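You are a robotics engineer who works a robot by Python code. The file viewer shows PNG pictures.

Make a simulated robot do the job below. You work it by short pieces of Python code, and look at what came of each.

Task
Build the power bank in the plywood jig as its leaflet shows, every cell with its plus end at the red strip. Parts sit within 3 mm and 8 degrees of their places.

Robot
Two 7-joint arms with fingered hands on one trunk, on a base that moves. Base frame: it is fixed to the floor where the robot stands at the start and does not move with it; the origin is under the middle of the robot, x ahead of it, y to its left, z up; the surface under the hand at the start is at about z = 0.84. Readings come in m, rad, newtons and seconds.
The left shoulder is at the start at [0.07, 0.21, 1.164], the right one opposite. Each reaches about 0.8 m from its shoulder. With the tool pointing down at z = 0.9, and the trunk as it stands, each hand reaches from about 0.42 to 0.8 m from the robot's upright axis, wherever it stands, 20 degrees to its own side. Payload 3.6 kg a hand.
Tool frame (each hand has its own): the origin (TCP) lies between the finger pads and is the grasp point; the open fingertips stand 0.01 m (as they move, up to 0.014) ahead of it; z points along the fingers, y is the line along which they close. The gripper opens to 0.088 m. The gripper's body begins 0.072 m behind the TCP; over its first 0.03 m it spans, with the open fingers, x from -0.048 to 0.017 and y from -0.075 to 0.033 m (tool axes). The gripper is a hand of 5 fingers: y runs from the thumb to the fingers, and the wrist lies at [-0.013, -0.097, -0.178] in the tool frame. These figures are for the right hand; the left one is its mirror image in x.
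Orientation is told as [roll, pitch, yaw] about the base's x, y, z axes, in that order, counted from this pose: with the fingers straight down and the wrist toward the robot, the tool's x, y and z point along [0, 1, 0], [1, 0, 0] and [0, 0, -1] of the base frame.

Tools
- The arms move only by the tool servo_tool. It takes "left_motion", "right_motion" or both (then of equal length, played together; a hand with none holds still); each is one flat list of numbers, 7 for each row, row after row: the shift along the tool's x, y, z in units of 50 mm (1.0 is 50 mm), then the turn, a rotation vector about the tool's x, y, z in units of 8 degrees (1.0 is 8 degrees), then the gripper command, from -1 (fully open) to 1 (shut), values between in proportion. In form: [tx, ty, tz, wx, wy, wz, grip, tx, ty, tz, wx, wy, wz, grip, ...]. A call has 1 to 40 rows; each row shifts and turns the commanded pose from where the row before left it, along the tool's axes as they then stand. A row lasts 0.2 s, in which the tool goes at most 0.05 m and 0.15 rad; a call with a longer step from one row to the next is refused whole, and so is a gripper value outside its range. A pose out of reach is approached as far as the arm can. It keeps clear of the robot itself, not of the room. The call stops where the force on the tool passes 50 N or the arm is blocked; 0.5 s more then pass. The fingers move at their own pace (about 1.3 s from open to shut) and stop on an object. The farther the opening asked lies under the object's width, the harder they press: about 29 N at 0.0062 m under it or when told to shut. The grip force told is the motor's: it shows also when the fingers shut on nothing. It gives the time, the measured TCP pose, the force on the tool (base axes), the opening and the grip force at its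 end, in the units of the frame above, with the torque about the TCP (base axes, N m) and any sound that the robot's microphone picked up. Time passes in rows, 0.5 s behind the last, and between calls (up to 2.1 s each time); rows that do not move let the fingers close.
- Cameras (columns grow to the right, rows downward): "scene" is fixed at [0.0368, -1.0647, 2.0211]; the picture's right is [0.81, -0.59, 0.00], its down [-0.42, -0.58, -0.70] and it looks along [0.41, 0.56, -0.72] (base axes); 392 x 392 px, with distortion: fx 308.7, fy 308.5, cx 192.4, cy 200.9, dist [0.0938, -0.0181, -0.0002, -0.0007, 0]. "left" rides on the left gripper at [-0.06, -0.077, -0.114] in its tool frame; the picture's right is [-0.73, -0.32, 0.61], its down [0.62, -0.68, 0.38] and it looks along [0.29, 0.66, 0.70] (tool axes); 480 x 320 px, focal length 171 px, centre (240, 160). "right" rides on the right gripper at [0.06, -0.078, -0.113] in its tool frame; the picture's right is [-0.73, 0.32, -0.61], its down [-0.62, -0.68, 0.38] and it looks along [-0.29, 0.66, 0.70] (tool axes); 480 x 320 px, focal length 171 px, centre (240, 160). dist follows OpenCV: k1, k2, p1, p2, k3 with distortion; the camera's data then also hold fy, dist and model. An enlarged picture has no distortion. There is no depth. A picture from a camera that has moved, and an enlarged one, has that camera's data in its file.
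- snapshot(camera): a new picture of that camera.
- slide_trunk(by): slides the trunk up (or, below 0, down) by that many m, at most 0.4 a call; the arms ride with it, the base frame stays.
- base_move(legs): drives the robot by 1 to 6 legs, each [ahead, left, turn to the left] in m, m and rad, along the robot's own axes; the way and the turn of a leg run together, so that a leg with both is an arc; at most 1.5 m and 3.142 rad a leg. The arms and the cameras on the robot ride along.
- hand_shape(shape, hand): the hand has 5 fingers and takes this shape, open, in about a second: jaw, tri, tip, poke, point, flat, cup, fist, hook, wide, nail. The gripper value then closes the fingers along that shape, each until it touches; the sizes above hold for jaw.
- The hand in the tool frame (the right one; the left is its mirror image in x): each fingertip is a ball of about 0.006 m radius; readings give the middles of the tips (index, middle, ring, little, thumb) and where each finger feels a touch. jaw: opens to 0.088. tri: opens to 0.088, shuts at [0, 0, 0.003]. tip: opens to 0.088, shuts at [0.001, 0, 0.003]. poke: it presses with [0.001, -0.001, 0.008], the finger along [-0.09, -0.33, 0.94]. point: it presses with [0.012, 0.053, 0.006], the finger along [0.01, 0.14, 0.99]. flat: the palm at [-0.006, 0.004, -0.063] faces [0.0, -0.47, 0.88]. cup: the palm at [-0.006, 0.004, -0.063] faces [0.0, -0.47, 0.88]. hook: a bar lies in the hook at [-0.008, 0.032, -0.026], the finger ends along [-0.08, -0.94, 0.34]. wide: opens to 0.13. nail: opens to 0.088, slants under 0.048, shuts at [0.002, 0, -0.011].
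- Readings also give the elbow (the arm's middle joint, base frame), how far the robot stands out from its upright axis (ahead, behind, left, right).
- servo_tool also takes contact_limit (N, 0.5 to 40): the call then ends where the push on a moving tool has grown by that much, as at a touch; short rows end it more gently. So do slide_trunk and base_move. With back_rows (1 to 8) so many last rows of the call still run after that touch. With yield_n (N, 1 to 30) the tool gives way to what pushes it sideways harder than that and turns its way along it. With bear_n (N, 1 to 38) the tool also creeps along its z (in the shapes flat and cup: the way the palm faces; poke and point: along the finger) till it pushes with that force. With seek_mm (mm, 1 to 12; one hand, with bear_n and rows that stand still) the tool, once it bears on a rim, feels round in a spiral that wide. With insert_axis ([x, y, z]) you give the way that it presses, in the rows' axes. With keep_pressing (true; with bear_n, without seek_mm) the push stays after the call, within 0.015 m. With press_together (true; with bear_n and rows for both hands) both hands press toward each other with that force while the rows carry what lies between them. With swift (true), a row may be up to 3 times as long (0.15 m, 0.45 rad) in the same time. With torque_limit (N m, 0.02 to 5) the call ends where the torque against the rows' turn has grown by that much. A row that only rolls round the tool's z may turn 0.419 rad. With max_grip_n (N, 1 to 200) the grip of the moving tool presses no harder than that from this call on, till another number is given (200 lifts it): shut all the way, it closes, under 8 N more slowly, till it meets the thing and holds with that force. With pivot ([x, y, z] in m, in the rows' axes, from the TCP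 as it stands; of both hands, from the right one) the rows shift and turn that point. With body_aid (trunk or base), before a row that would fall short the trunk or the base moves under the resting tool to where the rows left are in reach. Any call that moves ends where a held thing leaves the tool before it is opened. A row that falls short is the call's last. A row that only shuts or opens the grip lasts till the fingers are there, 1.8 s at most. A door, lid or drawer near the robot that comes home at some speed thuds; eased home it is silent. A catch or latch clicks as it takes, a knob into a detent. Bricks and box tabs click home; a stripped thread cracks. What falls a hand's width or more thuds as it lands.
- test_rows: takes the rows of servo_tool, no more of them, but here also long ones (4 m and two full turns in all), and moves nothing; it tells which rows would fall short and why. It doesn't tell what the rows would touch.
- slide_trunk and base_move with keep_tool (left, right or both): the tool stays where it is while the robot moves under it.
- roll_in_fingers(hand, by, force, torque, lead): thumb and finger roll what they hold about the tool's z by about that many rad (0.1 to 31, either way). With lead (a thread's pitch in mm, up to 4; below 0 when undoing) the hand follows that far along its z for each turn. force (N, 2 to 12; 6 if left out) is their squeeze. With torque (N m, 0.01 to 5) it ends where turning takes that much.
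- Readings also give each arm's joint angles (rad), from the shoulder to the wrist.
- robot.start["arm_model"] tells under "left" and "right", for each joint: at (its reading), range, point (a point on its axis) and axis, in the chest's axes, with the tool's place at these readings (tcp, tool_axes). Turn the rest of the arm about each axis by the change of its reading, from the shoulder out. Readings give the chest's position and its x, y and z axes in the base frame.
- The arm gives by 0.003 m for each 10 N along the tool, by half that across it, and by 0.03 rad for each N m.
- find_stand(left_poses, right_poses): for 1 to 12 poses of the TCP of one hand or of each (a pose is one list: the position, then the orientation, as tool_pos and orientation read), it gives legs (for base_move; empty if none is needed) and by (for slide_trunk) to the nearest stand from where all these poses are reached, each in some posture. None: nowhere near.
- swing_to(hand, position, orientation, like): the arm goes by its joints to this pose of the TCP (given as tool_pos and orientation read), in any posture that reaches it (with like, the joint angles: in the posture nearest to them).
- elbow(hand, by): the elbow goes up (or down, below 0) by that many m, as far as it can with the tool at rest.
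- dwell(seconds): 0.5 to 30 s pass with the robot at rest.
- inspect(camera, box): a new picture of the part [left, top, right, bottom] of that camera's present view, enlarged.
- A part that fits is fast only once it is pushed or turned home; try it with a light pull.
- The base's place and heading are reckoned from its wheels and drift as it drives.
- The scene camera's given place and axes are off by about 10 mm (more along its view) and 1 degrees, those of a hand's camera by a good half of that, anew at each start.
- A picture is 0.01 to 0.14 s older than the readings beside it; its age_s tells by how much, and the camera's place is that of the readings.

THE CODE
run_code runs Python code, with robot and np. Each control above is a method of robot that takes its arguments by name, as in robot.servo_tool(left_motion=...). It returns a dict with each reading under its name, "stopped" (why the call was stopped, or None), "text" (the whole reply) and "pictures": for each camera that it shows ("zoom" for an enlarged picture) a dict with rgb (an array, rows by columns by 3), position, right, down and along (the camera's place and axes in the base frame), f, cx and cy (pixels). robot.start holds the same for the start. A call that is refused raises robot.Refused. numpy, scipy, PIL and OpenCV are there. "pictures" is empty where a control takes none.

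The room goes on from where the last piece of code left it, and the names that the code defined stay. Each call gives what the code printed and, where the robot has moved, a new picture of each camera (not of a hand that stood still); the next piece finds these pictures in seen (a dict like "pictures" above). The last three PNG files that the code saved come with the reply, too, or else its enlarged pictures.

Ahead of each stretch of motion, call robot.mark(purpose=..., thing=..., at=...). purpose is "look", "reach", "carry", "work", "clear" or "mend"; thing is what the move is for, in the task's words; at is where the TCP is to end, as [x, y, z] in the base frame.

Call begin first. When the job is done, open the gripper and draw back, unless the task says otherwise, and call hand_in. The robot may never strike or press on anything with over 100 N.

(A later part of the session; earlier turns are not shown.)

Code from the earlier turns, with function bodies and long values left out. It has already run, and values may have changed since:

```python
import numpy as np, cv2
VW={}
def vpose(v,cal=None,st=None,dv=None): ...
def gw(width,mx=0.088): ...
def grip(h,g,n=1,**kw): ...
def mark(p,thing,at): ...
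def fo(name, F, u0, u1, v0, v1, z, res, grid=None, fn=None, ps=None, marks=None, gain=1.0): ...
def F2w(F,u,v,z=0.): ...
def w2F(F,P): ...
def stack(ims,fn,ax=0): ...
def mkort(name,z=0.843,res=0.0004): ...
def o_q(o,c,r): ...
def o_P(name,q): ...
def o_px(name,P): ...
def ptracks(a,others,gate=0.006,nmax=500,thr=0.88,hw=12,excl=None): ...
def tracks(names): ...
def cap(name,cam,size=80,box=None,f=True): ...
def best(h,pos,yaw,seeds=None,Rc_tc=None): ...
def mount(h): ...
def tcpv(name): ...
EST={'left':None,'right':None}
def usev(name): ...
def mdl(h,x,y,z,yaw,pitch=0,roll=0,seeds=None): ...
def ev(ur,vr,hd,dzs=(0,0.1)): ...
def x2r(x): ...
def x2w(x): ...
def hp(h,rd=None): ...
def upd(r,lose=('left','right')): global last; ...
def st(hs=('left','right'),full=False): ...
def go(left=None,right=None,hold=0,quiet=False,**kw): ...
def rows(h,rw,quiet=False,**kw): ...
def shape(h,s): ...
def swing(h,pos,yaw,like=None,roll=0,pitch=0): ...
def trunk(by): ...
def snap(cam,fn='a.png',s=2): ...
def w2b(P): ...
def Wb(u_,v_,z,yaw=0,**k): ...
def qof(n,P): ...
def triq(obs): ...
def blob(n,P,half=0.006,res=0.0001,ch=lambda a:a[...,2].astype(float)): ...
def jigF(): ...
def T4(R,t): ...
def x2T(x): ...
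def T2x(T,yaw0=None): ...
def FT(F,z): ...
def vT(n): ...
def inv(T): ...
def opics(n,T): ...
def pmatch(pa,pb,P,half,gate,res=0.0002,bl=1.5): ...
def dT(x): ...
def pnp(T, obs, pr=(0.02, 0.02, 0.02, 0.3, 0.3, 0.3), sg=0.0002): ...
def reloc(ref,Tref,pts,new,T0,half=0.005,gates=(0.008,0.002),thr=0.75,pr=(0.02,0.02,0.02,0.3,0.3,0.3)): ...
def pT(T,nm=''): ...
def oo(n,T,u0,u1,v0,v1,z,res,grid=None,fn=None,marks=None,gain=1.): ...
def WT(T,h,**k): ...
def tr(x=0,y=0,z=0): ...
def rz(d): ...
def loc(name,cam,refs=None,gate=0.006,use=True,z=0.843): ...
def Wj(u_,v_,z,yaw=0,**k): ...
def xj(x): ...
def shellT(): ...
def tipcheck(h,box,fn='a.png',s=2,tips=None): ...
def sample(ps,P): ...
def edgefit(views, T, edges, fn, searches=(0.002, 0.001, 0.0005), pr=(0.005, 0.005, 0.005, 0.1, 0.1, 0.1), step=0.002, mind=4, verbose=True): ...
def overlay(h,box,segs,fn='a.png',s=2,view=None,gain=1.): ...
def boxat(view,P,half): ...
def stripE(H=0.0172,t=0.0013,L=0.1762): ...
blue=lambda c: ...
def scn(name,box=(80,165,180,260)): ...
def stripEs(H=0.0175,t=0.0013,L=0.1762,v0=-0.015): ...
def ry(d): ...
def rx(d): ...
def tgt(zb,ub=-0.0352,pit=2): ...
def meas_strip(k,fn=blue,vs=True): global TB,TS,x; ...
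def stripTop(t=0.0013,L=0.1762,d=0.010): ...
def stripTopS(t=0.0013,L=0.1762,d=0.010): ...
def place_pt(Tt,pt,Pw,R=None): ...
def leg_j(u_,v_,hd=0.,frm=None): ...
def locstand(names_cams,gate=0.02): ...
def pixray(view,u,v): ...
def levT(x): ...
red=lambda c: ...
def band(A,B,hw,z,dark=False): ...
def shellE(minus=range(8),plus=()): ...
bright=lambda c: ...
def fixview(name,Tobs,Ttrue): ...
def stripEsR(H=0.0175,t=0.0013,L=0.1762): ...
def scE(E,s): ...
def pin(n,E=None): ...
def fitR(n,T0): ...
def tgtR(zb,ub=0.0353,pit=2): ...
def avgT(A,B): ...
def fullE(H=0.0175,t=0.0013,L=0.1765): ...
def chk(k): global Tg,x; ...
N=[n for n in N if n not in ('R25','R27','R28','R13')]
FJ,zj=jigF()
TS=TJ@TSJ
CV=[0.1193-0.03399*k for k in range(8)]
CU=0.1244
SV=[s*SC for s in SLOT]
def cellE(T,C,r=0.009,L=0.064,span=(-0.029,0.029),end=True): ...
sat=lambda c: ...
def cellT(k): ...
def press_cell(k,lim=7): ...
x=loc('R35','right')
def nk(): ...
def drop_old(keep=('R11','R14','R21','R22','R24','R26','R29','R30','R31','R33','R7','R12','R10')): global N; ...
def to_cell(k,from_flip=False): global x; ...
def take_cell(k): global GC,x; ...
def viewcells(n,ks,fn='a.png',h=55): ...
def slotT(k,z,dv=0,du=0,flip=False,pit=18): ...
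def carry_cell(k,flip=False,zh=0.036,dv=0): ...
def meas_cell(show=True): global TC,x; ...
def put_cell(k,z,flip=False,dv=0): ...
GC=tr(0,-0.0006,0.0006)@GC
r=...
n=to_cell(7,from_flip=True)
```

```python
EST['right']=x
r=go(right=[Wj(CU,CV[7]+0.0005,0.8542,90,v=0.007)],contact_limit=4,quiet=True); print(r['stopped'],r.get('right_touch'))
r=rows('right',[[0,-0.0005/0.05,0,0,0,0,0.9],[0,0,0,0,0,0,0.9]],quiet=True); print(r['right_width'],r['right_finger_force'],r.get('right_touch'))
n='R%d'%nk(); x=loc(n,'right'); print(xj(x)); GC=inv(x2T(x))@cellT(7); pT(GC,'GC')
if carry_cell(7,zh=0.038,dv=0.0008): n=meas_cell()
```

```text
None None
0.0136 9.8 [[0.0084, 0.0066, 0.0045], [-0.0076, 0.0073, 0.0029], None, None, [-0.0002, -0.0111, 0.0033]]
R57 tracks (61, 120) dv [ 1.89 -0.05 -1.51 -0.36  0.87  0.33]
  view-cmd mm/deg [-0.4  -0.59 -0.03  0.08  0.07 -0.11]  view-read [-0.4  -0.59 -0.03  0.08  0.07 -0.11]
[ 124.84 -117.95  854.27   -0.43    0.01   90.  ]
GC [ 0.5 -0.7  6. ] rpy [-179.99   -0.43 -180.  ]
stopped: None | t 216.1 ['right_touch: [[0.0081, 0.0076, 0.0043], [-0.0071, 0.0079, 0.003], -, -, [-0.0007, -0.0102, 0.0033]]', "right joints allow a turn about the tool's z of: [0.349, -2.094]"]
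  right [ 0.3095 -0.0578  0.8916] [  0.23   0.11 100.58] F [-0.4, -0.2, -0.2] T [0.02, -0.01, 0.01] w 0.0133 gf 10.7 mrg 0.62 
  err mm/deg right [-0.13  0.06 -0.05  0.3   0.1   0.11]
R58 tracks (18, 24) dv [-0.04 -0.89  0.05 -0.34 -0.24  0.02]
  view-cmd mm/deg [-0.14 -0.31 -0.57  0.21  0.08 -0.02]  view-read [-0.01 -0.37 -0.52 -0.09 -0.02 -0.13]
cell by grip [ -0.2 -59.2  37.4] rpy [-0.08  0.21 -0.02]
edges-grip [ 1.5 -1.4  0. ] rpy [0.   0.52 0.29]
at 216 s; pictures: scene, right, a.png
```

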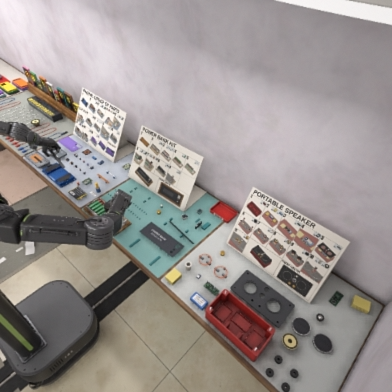

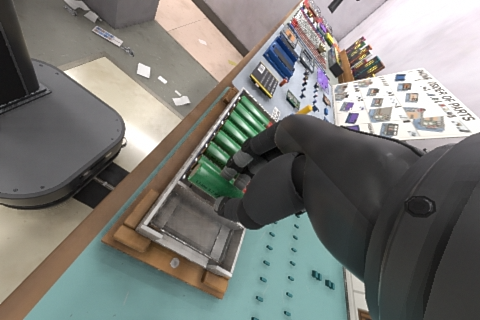

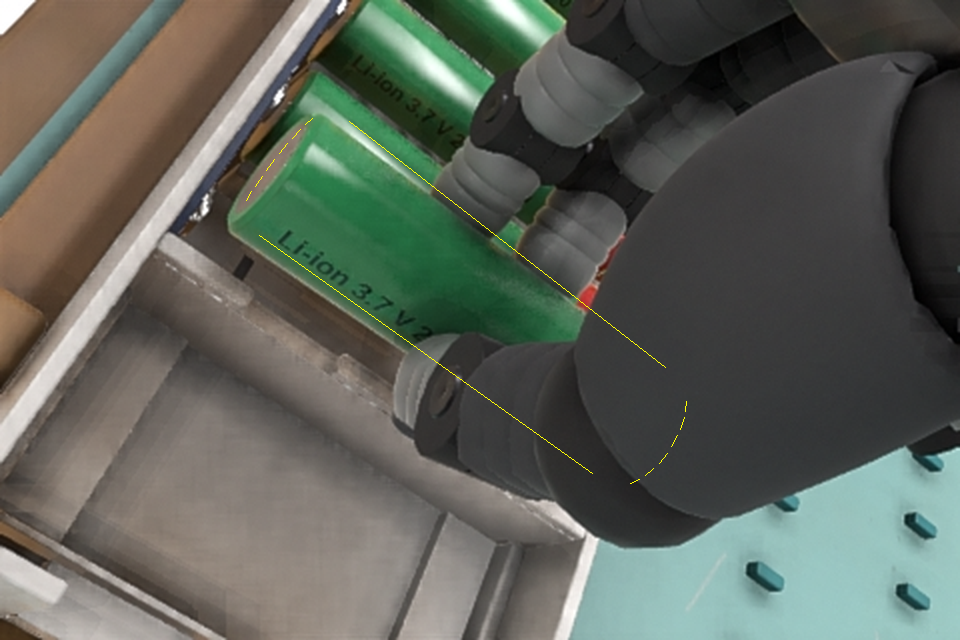

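```python
GC=tr(0.0004,-0.0008,0.0008)@GC
r=put_cell(7,0.0285,dv=0.0008)
snap('right','a.png',2)
```

```text
stopped: None | t 217.6 ['right_touch: [[0.0085, 0.0071, 0.0042], [-0.0073, 0.0063, 0.0028], -, -, [0.0006, -0.0095, 0.0024]]', "right joints allow a turn about the tool's z of: [0.349, -2.094]"]
  right [ 0.3079 -0.0565  0.8843] [  0.23   0.11 100.58] F [-0.3, -0.1, 0.1] T [0.01, -0.02, 0.0] w 0.0131 gf 9.8 mrg 0.63 
  err mm/deg right [-1.97  0.57  1.35  0.3   0.1   0.11]
at 218 s; pictures: scene, right, a.png
```

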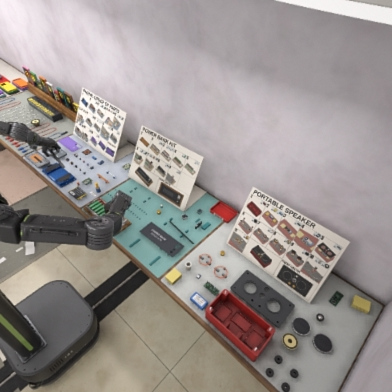

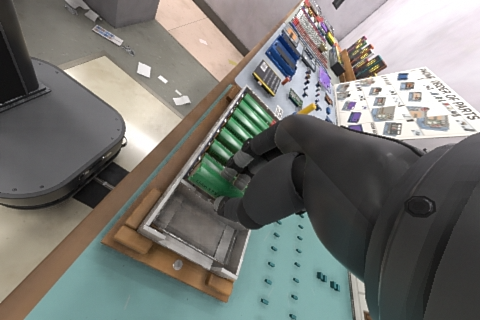

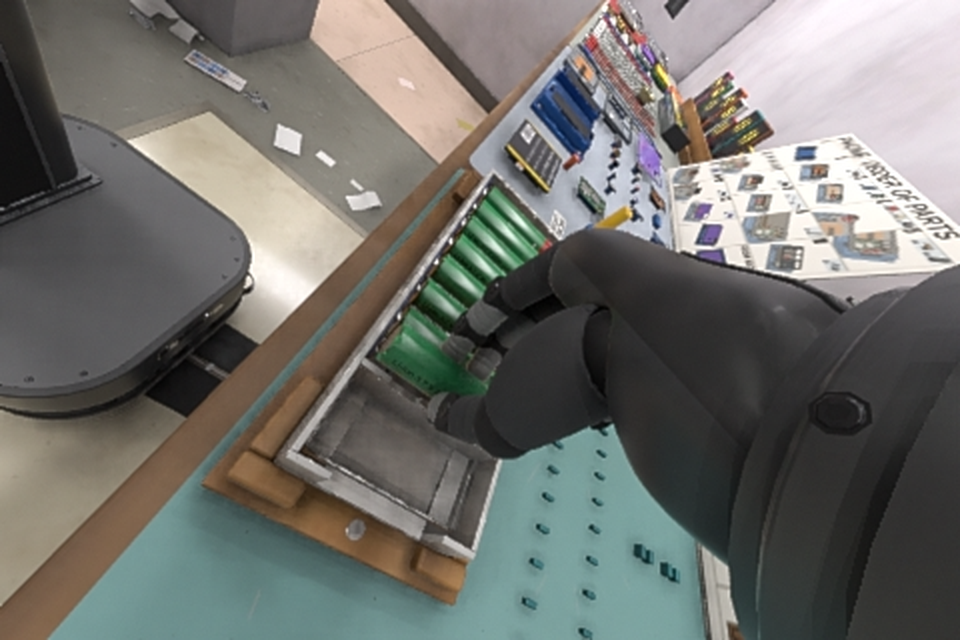

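```python
drop_old(); n='R%d'%nk(); x=loc(n,'right'); pT(inv(TS)@x2T(x)@GC,'cell')
r=put_cell(7,0.0275,dv=0.0008)
print(r.get('right_touch'))
mark('clear','cell',hp('right')[:3]); r=grip('right',gw(0.021)); snap('right','b.png',2)
```

```text
R59 tracks (84, 98) dv [ 0.16  0.54  0.01  0.26 -0.03 -1.83]
  view-cmd mm/deg [-1.   -0.37  1.04  0.28  0.03  0.04]  view-read [ 0.97 -0.93 -0.31 -0.02 -0.07 -0.08]
cell [ -1.1 -59.1  29.5] rpy [-0.03  0.28  0.03]
stopped: None | t 218.5 ['right_touch: [[0.0069, 0.0075, 0.0046], [-0.007, 0.0072, 0.0027], -, -, [0.0008, -0.0102, 0.0025]]', "right joints allow a turn about the tool's z of: [0.349, -2.094]"]
  right [ 0.3112 -0.0563  0.8828] [ -0.46   0.11 100.69] F [0.4, 0.7, -0.6] T [0.04, 0.05, 0.02] w 0.0131 gf 10.3 mrg 0.64 
  err mm/deg right [ 1.34  0.77  0.85 -0.39  0.1   0.23]
[[0.0069, 0.0075, 0.0046], [-0.007, 0.0072, 0.0027], None, None, [0.0008, -0.0102, 0.0025]]
stopped: None | t 219.4 ['right_mean force: [0.29, 0.05, 0.36]', "right joints allow a turn about the tool's z of: [0.349, -2.094]"]
  right [ 0.3092 -0.0566  0.8817] [ -0.52   0.11 100.46] F [-0.5, -0.9, 0.4] T [0.0, 0.0, 0.0] w 0.0189 gf 0.1 mrg 0.64
at 219 s; pictures: scene, right, b.png
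```

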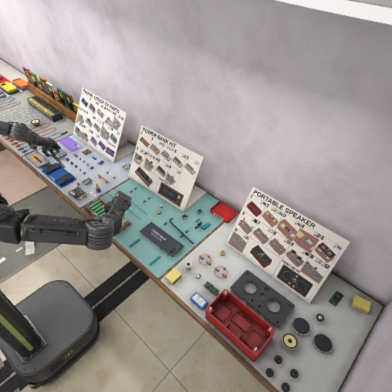

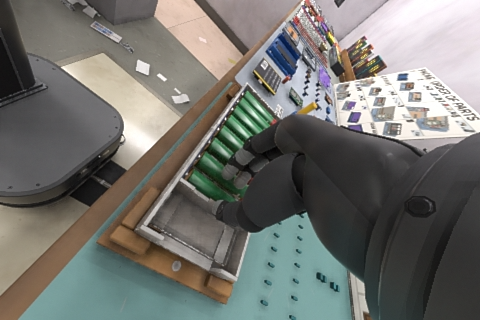

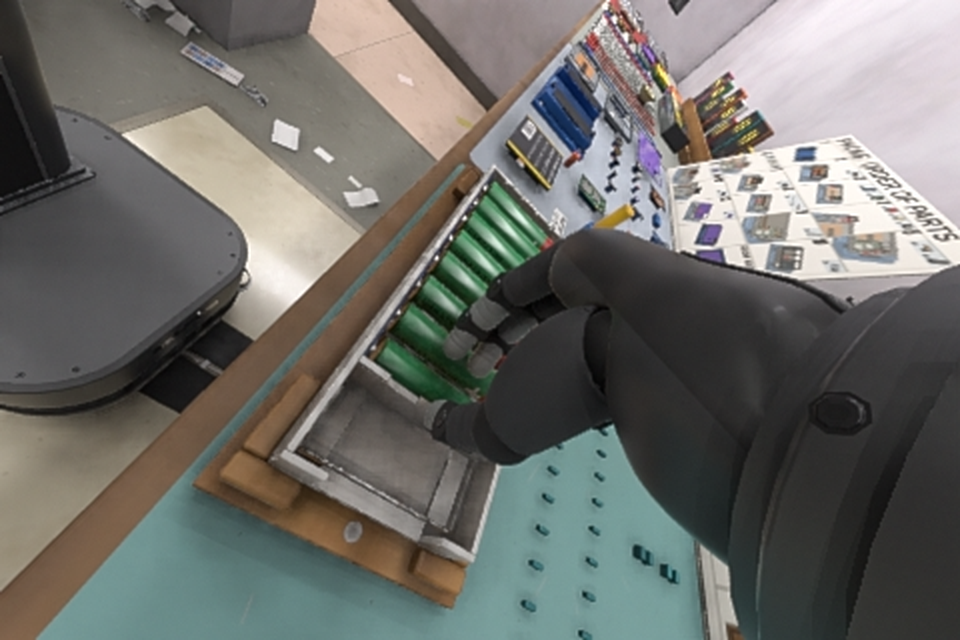

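```python
print(inspect if False else '')
PK=np.array([0.001,-0.001,0.008])
Pc=(TS@np.r_[0,SV[7],0.020,1])[:3]; print(Pc)
mark('reach','cell',Pc+[0,0,0.008])
a=xj(hp('right'))
go(right=[Wj(a[0]/1e3,a[1]/1e3,0.897,90,v=0.015)],quiet=True)
r=shape('right','poke')
for k_ in r:
    if 'right' in k_: print(k_,r[k_])
snap('right','a.png',2)
```

```text
[ 0.3094 -0.0594  0.8677]
right_tool_pos [0.3296, -0.0477, 0.896]
right_orientation [-0.009, 0.001, 1.785]
right_ft_force [-0.4, 0.2, 0.2]
right_wrist_torque [-0.05, 0.0, 0.03]
right_width 0.0
right_finger_force 0.0
right_shape poke
right_fingertips [[0.0017, 0.0028, 0.0032], [-0.0087, -0.0032, -0.0368], [-0.0214, -0.0056, -0.0433], [-0.0327, -0.0061, -0.0459], [0.0098, 0.0022, -0.0323]]
right_joint angles [1.384, 0.918, -1.808, 1.679, 2.016, -0.799, -1.112]
right_elbow [0.194, -0.353, 1.1845]
at 222 s; pictures: scene, right, a.png
```

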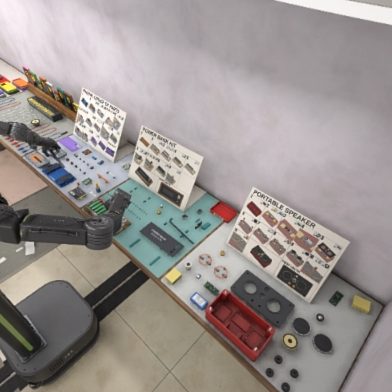

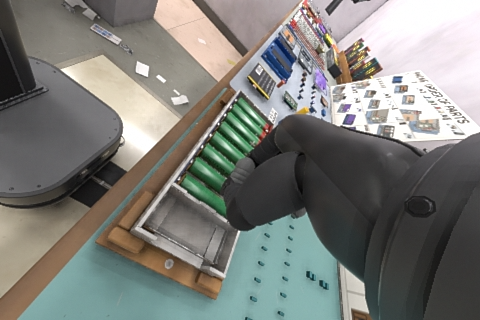

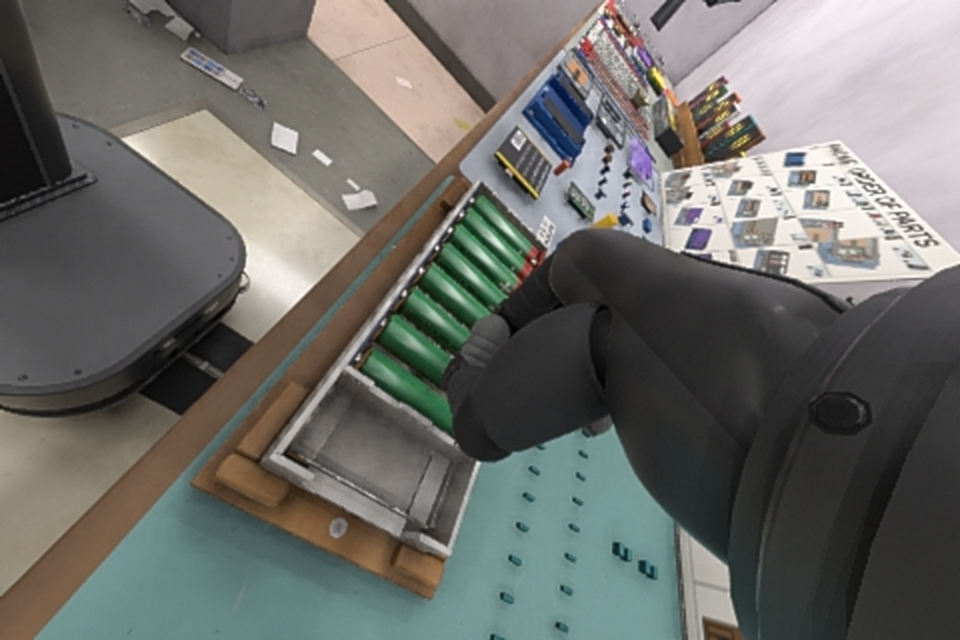

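```python
drop_old(); n='R%d'%nk(); x=loc(n,'right'); EST['right']=x
def pokeW(us,vs,z,yaw=90,tip=(0.0017,0.0018),**k):
    # TCP pose that puts the poke finger over shell point (us,vs); z is the TCP height
    P=(TS@np.r_[us,vs,0.02,1])[:3]
    w=Wj(0,0,z,yaw); return P,w
print(Wj(0,0,0.9,90))
print(r['text'])
```

```text
R60 tracks (76, 162) dv [ 0.01 -0.45 -0.83 -1.64 -0.77 -2.07]
  view-cmd mm/deg [ 1.09  0.94 -1.18 -0.54  0.09  0.03]  view-read [-1.13  1.01 -0.18 -0.03  0.03 -0.02]
{'x': array([ 0.2986, -0.0008,  0.9   ,  0.    ,  0.    ,  1.7535]), 'g': None, 'v': 0.04, 'b': 0.03, 'w': 0.14}
time_s: 222.3
left_tool_pos: [0.2326, 0.3777, 1.0223]
left_orientation: [-0.01, -0.022, 0.222]
left_ft_force: [0.0, 0.3, 0.3]
left_wrist_torque: [0.03, -0.01, -0.01]
left_width: 0.0074
left_finger_force: 4.5
left_shape: nail
left_fingertips: [[-0.0036, 0.0082, -0.0096], [0.0062, -0.0024, -0.0483], [0.0214, -0.0047, -0.0541], [0.0309, -0.0052, -0.0576], [-0.0023, -0.013, -0.0107]]
left_touch: [[0.0, 0.0048, -0.005], -, -, -, [0.0027, -0.0093, -0.0055]]
left_joint angles: [1.911, 1.293, -2.066, 2.264, 0.913, -1.04, 1.187]
left_elbow: [-0.1054, 0.5388, 1.2552]
right_tool_pos: [0.3296, -0.0477, 0.896]
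right_orientation: [-0.009, 0.001, 1.785]
right_ft_force: [-0.4, 0.2, 0.2]
right_wrist_torque: [-0.05, 0.0, 0.03]
right_width: 0.0
right_finger_force: 0.0
right_shape: poke
right_fingertips: [[0.0017, 0.0028, 0.0032], [-0.0087, -0.0032, -0.0368], [-0.0214, -0.0056, -0.0433], [-0.0327, -0.0061, -0.0459], [0.0098, 0.0022, -0.0323]]
right_joint angles: [1.384, 0.918, -1.808, 1.679, 2.016, -0.799, -1.112]
right_elbow: [0.194, -0.353, 1.1845]
trunk travel left (down, up): [-0.768, 0.172]
robot x, y, heading: [-0.1679, 0.014, 0.218]
stands out: [0.538, 0.267, 0.569, 0.508]
chest position: [-0.1675, 0.0143, 1.2305]
chest axes: [[0.9768, 0.2142, -0.0025], [-0.2142, 0.9768, -0.0002], [0.0024, 0.0008, 1.0]]
at 222 s; pictures: 2190_zoom.png, 2191_zoom.png, 2192_zoom.png
```

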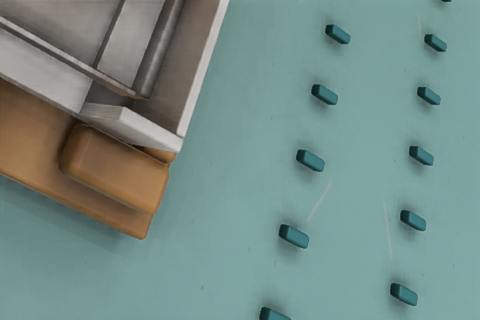

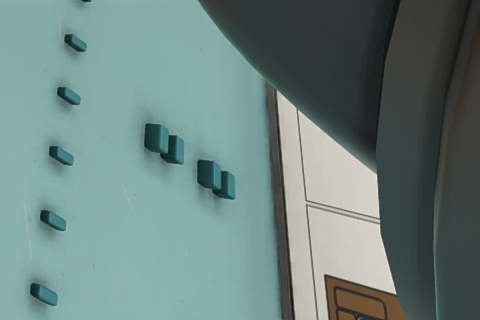

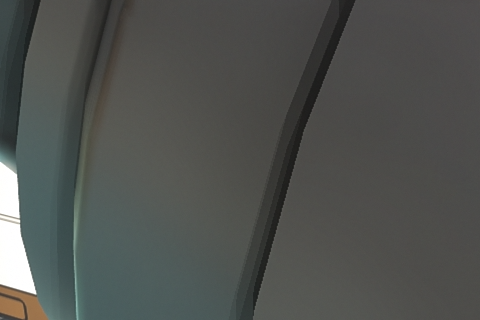

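```python
def pokeW(us,vs,z,yaw=90,tip=(0.0017,0.0018),**k):
    P=(TS@np.r_[us,vs,0.02,1])[:3]
    R=x2T(Wj(0,0,z,yaw)['x'])[:3,:3]
    P=P-R@np.r_[tip[0],tip[1],0]
    w=Wj(0,0,z,yaw,**k); w['x'][:2]=P[:2]; return w
def heard(r):
    return [l for l in r['text'].split('\n') if 'heard' in l]
def poke_cell(k,lim=8,zb=0.8715):
    mark('work','cell',pokeW(0,SV[k],0.876)['x'][:3])
    r=go(right=[pokeW(0,SV[k],0.8835,v=0.018,b=0.004),pokeW(0,SV[k],zb,v=0.003)],contact_limit=lim,quiet=True)
    print(k,r['stopped'],heard(r),r['right_ft_force'],xj(hp('right')),r.get('right_touch'),r['right_fingertips'][0])
    return r
r=poke_cell(7)
```

```text
7 stopped in row 7 (right hand): the force on the tool changed by as much as was asked; the commanded pose now lies on the row's line, as far along as the tool got ['heard: snap'] [-0.4, -1.0, 3.2] [  0.13 -59.73 880.2    0.34   0.    90.11] [[0.0048, 0.0028, 0.0091], None, None, None, None] [0.0016, 0.0001, 0.0017]
at 224 s; pictures: scene, right
```

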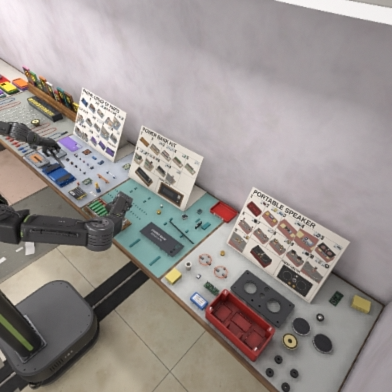

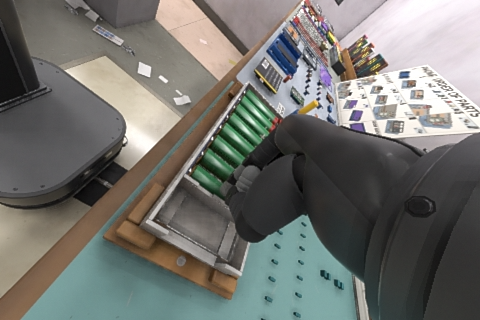

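```python
drop_old(); n='R%d'%nk(); x=loc(n,'right'); print(xj(x))
C=vpose(VW[n])[1]
def seatT(k,z=0.011): return TS@tr(0,SV[k],z)
overlay('right',boxat(n,seatT(6)[:3,3]+F2w(FJ,-0.015,0,0)-F2w(FJ,0,0,0),50),[(seatT(k),cellE(seatT(k),C)) for k in (5,6,7)],'a.png',view=n)
```

```text
R61 tracks (81, 219) dv [ 0.39  0.22  0.95  0.61  2.01 -2.3 ]
  view-cmd mm/deg [ 0.83 -0.2  -1.29  0.12 -0.   -0.09]  view-read [ 0.83 -0.2  -1.29  0.12 -0.   -0.09]
[  0.91 -60.08 878.91   0.46  -0.    90.02]
at 224 s; pictures: a.png
```

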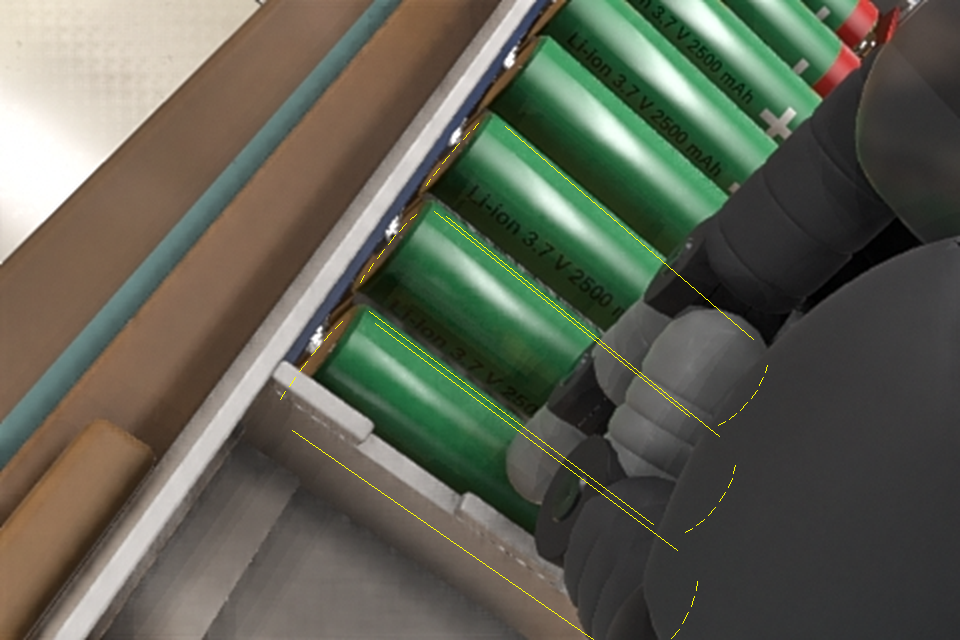

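```python
EST['right']=x
def poke_cell(k,lim=8,zb=0.873):
    mark('work','cell',pokeW(0,SV[k],0.879)['x'][:3])
    r=go(right=[pokeW(0,SV[k+1]+0.003,0.887,v=0.005,b=0.004),pokeW(0,SV[k],0.887,v=0.005,b=0.004),pokeW(0,SV[k],zb,v=0.003)],contact_limit=lim,quiet=True)
    print(k,(r['stopped'] or '')[:18],heard(r),r['right_ft_force'],xj(hp('right')),r.get('right_touch',[None])[0],r['right_fingertips'][0],r['time_s'])
    return r
SN={7:True}
for k in (6,5):
    r=poke_cell(k); SN[k]=bool(heard(r))
    if not SN[k]: break
```

```text
6 stopped in row 12  ['heard: snap'] [-1.2, -0.3, 2.8] [  1.28 -40.23 879.8   -0.06  -0.29  90.11] [0.0034, 0.0035, 0.0093] [0.0016, 0.0007, 0.0018] 227.4
5 stopped in row 12  ['heard: snap'] [-0.6, 0.7, 2.6] [  1.65 -14.42 879.4   -0.34   0.06  89.76] [0.0032, 0.0028, 0.0091] [0.0028, 0.0003, 0.0033] 230.4
at 230 s; pictures: scene, right
```

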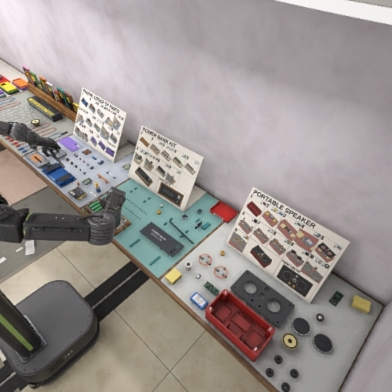

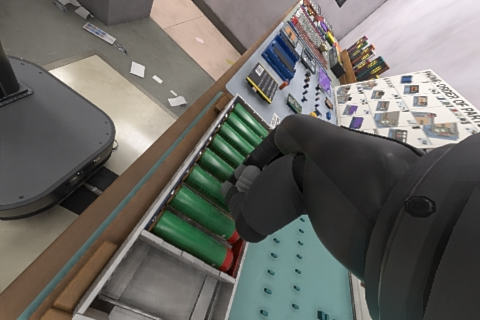

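```python
for k in (4,3,2,1,0):
    r=poke_cell(k); SN[k]=bool(heard(r))
    if not SN[k]: break
print(SN); snap('left','b.png',2)
```

```text
4 stopped in row 11  [] [-0.6, -0.3, 1.7] [  3.62   4.59 879.1    0.46   0.    89.82] [0.0034, 0.0039, 0.0085] [0.0028, 0.0003, 0.0033] 233.2
{7: True, 6: True, 5: True, 4: False}
at 233 s; pictures: scene, right, b.png
```

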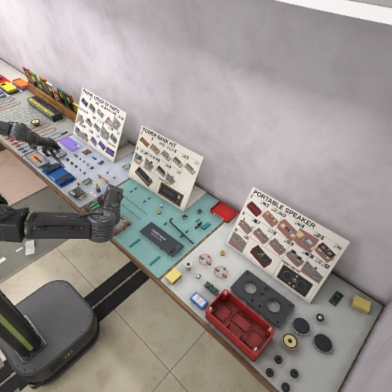

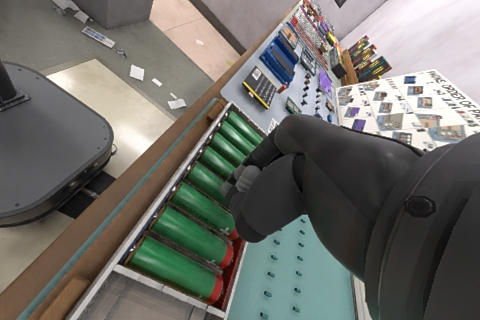

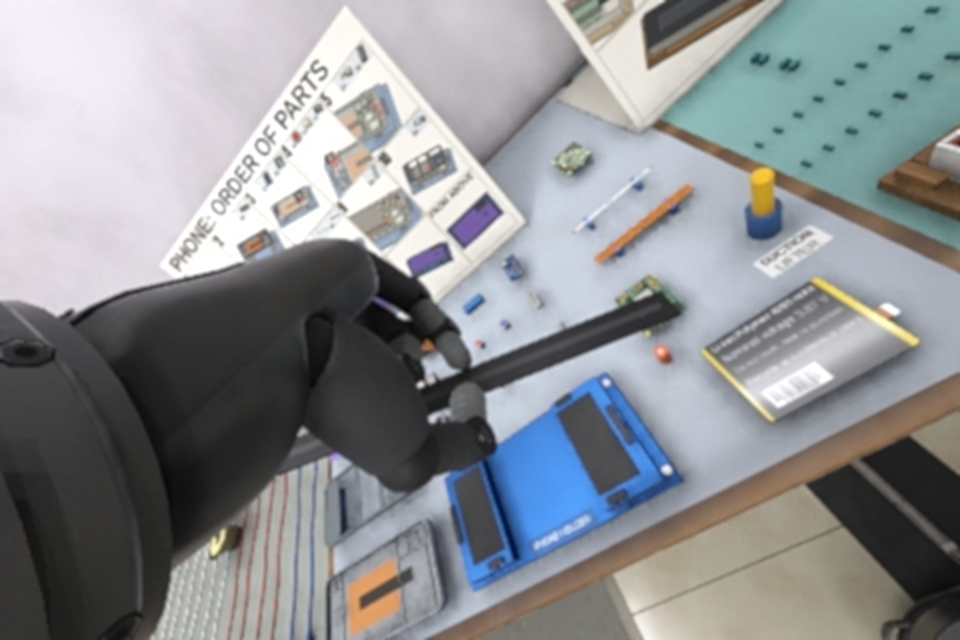

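```python
r=rows('right',[[0,0,0.001/0.05,0,0,0,-1 if False else GR['right'] if 'GR' in globals() else -1]]*0 or [[0,0,0.02,0,0,0,-1]]*5,contact_limit=8)
print(heard(r),xj(hp('right')),r['right_fingertips'][0]); SN[4]=bool(heard(r))
```

```text
stopped: stopped in row 5 (right hand): the force on the tool changed by as much as was asked; the commanded pose now lies on the row's line, as far along as the tool got | t 235.0 ['right_touch: [[0.0041, 0.0037, 0.0086], -, -, -, -]', "right joints allow a turn about the tool's z of: [0.349, -1.745]", "stopped in row 5 (right hand): the force on the tool changed by as much as was asked; the commanded pose now lies on the row's line, as far along as the tool got"]
  right [0.2987 0.0033 0.8803] [  0.46   0.   100.29] F [0.6, -0.2, 1.4] T [-0.02, -0.01, -0.05] w 0.0 gf 0.0 mrg 0.66 
[] [  0.85   4.07 880.3    0.46   0.    89.82] [0.0027, 0.0007, 0.0037]
at 235 s; pictures: scene
```

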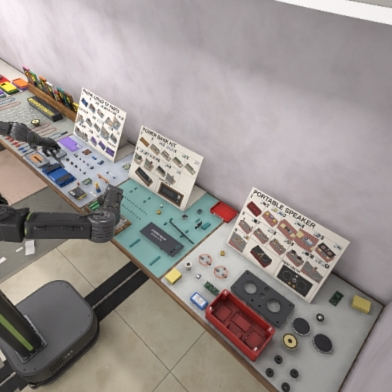

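```python
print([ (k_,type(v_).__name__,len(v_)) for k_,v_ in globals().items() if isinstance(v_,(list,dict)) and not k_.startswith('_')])
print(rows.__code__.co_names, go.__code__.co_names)
drop_old(); n='R%d'%nk(); x=loc(n,'right'); print(xj(x))
C=vpose(VW[n])[1]
overlay('right',boxat(n,seatT(5)[:3,3]+F2w(FJ,-0.005,0,0)-F2w(FJ,0,0,0),70),[(seatT(k),cellE(seatT(k),C)) for k in (3,4,5,6)],'a.png',view=n)
```

```text
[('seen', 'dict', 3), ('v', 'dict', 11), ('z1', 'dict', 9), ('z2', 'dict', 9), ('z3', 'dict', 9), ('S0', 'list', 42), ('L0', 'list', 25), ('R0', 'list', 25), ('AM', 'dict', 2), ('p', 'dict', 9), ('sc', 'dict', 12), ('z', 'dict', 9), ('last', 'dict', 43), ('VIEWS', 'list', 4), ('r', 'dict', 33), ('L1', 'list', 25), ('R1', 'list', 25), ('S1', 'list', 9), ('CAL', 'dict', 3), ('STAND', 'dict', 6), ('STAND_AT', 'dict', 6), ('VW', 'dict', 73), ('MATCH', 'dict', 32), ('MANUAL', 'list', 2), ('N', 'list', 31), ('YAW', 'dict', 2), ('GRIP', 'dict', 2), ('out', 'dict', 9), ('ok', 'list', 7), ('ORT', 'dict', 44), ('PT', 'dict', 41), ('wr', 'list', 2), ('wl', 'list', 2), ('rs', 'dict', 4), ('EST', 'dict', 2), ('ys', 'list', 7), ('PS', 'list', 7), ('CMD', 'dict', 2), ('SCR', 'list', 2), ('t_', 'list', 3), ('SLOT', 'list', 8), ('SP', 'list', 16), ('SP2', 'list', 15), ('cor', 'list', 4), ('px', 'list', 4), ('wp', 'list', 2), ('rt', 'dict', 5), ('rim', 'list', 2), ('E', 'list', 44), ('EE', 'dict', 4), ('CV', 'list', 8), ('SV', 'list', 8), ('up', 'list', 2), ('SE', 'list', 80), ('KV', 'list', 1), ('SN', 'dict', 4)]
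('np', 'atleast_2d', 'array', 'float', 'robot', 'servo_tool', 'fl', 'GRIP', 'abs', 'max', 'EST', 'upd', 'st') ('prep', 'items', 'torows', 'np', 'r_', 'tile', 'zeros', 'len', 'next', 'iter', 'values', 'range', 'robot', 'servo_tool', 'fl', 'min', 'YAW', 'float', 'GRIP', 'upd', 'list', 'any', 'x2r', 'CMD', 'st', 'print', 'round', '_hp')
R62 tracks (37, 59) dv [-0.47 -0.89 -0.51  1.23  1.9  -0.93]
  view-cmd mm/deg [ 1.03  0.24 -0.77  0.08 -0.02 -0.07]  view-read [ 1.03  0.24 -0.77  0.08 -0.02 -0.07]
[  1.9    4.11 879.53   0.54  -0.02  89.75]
at 235 s; pictures: a.png
```

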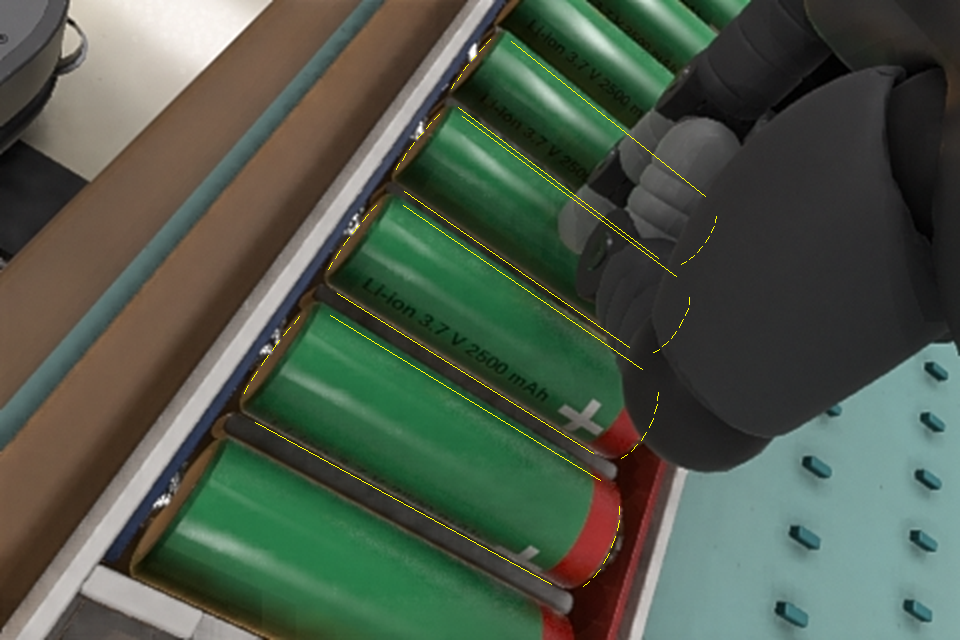

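```python
try:
    r=rows('right',[[0,0,0,0,0,0,-1]]*4,bear_n=10,insert_axis=[0,0,1])
    print(heard(r),xj(hp('right')),r['right_fingertips'][0]); SN[4]=bool(heard(r))
except robot.Refused as e: print('refused',e)
```

```text
stopped: None | t 236.5 ['right_mean force: [1.19, 1.14, 7.21]', 'right_touch: [[0.0034, 0.0028, 0.0095], -, -, -, -]', "right joints allow a turn about the tool's z of: [0.349, -1.745]"]
  right [0.2996 0.0057 0.8782] [  0.29  -0.06 100.23] F [0.8, 1.3, 9.9] T [0.02, 0.0, -0.01] w 0.0 gf 0.1 mrg 0.67 
[] [  2.14   6.24 878.2    0.29  -0.06  89.76] [0.0025, 0.0001, 0.0023]
at 236 s; pictures: scene
```

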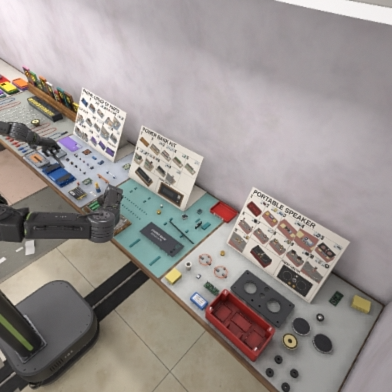

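```python
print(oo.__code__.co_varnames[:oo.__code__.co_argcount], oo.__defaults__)
drop_old(); n='R%d'%nk(); x=loc(n,'right'); print(xj(x))
ims=[]
for v_ in ['R55','R60','R61','R62',n]:
    ims.append(oo(v_,TS,-45,45,-75,65,0.016 if False else 16,res=0.2,grid=10,fn=None) if False else None)
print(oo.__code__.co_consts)
```

```text
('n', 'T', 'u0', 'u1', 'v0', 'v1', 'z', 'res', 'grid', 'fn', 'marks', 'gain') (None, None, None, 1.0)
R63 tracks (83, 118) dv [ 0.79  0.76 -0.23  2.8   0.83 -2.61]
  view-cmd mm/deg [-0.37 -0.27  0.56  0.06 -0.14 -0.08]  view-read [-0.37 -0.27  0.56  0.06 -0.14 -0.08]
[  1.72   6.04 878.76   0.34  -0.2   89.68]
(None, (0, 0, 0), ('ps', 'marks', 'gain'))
at 236 s; pictures: 2279_zoom.png, 2280_zoom.png, 2281_zoom.png
```

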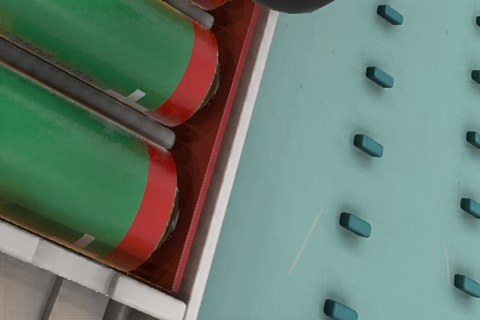

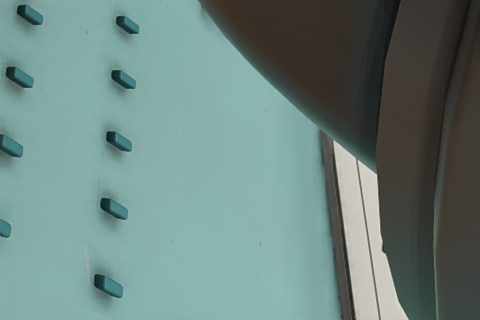

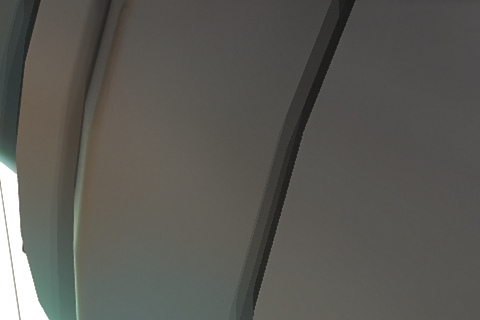

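```python
print([ (k_, 'img' in VW[k_], list(VW[k_].keys())) for k_ in list(VW)[-3:]])
print([k_ for k_ in VW if VW[k_].get('img') is not None] if False else N)
ims=[]
for v_ in ['R58','R60','R61',n]:
    try:
        ims.append(oo(v_,TS,-0.045,0.045,-0.075,0.110,0.019,0.0002,0.01))
    except Exception as e: print(v_,e)
print([getattr(i_,'size',None) for i_ in ims])
stack(ims[1:],'a.png',0)
```

```text
[('R61', False, ['name', 'cam', 'tiles', 'R0', 'C0', 'stand', 'dv', 'rd', 'kp', 'tcp', 'Rt']), ('R62', False, ['name', 'cam', 'tiles', 'R0', 'C0', 'stand', 'dv', 'rd', 'kp', 'tcp', 'Rt']), ('R63', False, ['name', 'cam', 'tiles', 'R0', 'C0', 'stand', 'dv', 'rd', 'kp', 'tcp', 'Rt'])]
['L0', 'R0', 'L1', 'R1', 'L2', 'R2', 'S2', 'R3', 'R4', 'L3', 'L4', 'R7', 'L5', 'R10', 'R11', 'R12', 'R14', 'R21', 'L6', 'R22', 'R24', 'R26', 'R29', 'R30', 'L7', 'R31', 'R33', 'R60', 'R61', 'R62', 'R63']
[(925, 450), (925, 450), (925, 450), (925, 450)]
at 236 s; pictures: a.png
```

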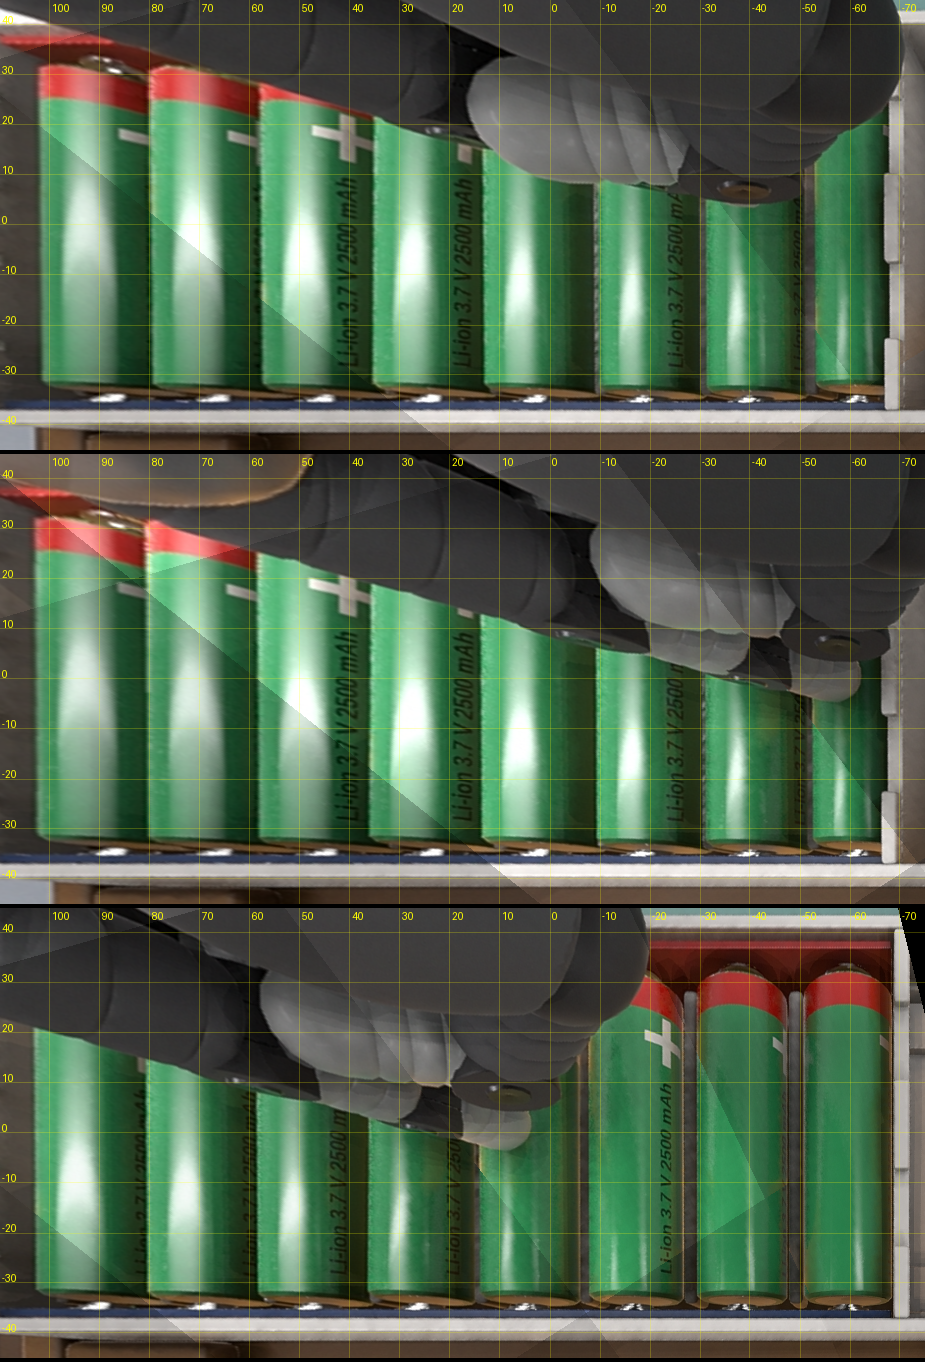

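```python
LOG=[]
_upd0=upd
def upd(r,*a,**k):
    h=[l for l in r.get('text','').split('\n') if 'heard' in l]
    if h: LOG.append((r.get('time_s'),h)); print('   >>> HEARD',r.get('time_s'),h)
    return _upd0(r,*a,**k)
r=rows('right',[[0,0,0,0,0,0,-1]]*3,bear_n=14,insert_axis=[0,0,1])
SN[4]=bool(heard(r))
r=poke_cell(3); SN[3]=bool(heard(r)); print(SN)
```

```text
stopped: None | t 237.4 ['right_mean force: [0.3, 1.42, 11.97]', 'right_touch: [[0.0042, 0.0027, 0.0094], -, -, -, -]', "right joints allow a turn about the tool's z of: [0.349, -1.745]"]
  right [0.2996 0.0058 0.8782] [  0.29  -0.17 100.23] F [1.3, 1.4, 14.2] T [0.05, 0.05, 0.02] w 0.0 gf 0.1 mrg 0.67 
   >>> HEARD 240.1 ['heard: snap']
3 stopped in row 11  ['heard: snap'] [-1.1, -0.5, 2.4] [  0.81  27.51 879.5    0.11   0.11  90.34] [0.0036, 0.0009, 0.0098] [0.0021, -0.0012, 0.0014] 240.1
{7: True, 6: True, 5: True, 4: False, 3: True}
at 240 s; pictures: scene, right
```

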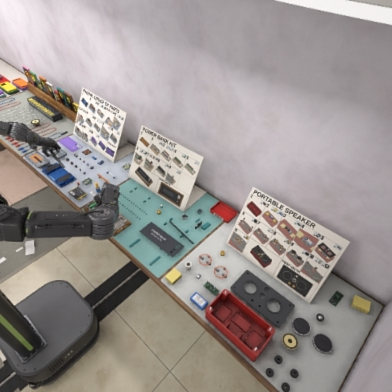

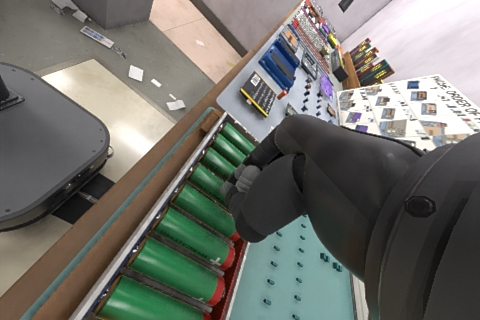

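```python
for k in (2,1,0):
    r=poke_cell(k); SN[k]=bool(heard(r))
    if not SN[k]: break
print(SN)
```

```text
>>> HEARD 243.0 ['heard: snap']
2 stopped in row 12  ['heard: snap'] [-1.4, -0.8, 4.3] [  0.79  49.61 879.7    0.11   0.11  90.22] [0.0036, 0.0011, 0.0093] [0.0021, -0.0012, 0.0014] 243.0
   >>> HEARD 245.9 ['heard: snap']
1 stopped in row 12  ['heard: snap'] [-0.9, -0.8, 3.7] [  1.79  74.05 879.1   -0.06  -0.06  89.71] [0.0041, 0.0017, 0.0089] [0.0021, -0.0012, 0.0014] 245.9
   >>> HEARD 248.8 ['heard: snap']
0 stopped in row 12  ['heard: snap'] [-1.6, -0.4, 2.8] [  1.62  95.48 879.2   -0.06  -0.11  90.11] [0.0041, 0.0021, 0.0076] [0.0021, -0.0012, 0.0014] 248.8
{7: True, 6: True, 5: True, 4: False, 3: True, 2: True, 1: True, 0: True}
at 249 s; pictures: scene, right
```

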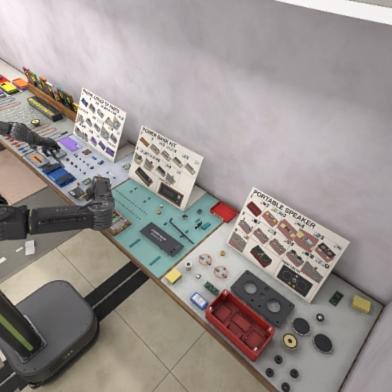

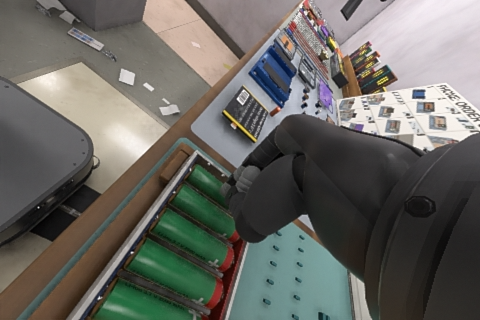

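```python
print(r['text'][-900:]); print(list(r.keys()))
st()
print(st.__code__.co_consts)
drop_old(); n='R%d'%nk(); x=loc(n,'right'); print(xj(x))
im=oo(n,TS,-0.045,0.045,-0.075,0.110,0.019,0.0002,0.01,'a.png')
```

```text
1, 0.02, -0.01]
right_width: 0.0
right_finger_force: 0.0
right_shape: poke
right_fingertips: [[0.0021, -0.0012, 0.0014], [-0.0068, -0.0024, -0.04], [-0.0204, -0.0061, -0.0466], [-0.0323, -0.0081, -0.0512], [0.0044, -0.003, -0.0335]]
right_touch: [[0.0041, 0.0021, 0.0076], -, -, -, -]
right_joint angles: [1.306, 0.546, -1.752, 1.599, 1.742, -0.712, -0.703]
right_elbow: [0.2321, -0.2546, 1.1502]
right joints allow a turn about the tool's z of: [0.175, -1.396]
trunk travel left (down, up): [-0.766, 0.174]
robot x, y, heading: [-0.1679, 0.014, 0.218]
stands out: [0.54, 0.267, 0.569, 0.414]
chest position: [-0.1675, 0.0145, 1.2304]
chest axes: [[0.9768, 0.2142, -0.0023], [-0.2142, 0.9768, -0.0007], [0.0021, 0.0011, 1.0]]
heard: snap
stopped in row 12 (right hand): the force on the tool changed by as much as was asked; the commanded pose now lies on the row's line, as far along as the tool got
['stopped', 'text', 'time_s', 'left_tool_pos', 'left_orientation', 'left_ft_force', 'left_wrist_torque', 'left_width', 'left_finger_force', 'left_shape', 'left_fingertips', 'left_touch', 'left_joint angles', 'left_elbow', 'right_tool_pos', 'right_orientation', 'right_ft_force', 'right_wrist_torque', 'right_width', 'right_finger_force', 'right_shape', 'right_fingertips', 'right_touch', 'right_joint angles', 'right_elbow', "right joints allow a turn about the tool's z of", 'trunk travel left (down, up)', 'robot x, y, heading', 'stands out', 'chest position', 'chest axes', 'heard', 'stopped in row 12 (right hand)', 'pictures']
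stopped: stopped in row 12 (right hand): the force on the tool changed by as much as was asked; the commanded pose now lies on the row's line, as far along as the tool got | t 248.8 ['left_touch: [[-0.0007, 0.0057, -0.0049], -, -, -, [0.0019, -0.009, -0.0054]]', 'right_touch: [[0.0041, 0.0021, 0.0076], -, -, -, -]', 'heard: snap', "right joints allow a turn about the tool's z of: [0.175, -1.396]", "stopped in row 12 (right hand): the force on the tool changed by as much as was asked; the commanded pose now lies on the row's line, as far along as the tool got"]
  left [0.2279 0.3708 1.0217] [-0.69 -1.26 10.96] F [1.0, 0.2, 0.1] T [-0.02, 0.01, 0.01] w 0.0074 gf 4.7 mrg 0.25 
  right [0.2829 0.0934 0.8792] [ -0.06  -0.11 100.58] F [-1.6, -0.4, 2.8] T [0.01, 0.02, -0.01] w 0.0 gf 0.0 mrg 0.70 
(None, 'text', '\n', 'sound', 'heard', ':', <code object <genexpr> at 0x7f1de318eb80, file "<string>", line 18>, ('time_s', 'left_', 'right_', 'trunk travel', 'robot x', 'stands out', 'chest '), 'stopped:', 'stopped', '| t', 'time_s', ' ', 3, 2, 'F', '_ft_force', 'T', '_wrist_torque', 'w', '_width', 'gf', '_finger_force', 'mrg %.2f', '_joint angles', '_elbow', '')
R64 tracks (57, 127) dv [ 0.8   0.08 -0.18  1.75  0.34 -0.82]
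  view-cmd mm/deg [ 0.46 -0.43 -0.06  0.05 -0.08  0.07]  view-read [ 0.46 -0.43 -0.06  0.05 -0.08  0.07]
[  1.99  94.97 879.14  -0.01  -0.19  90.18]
at 249 s; pictures: a.png
```

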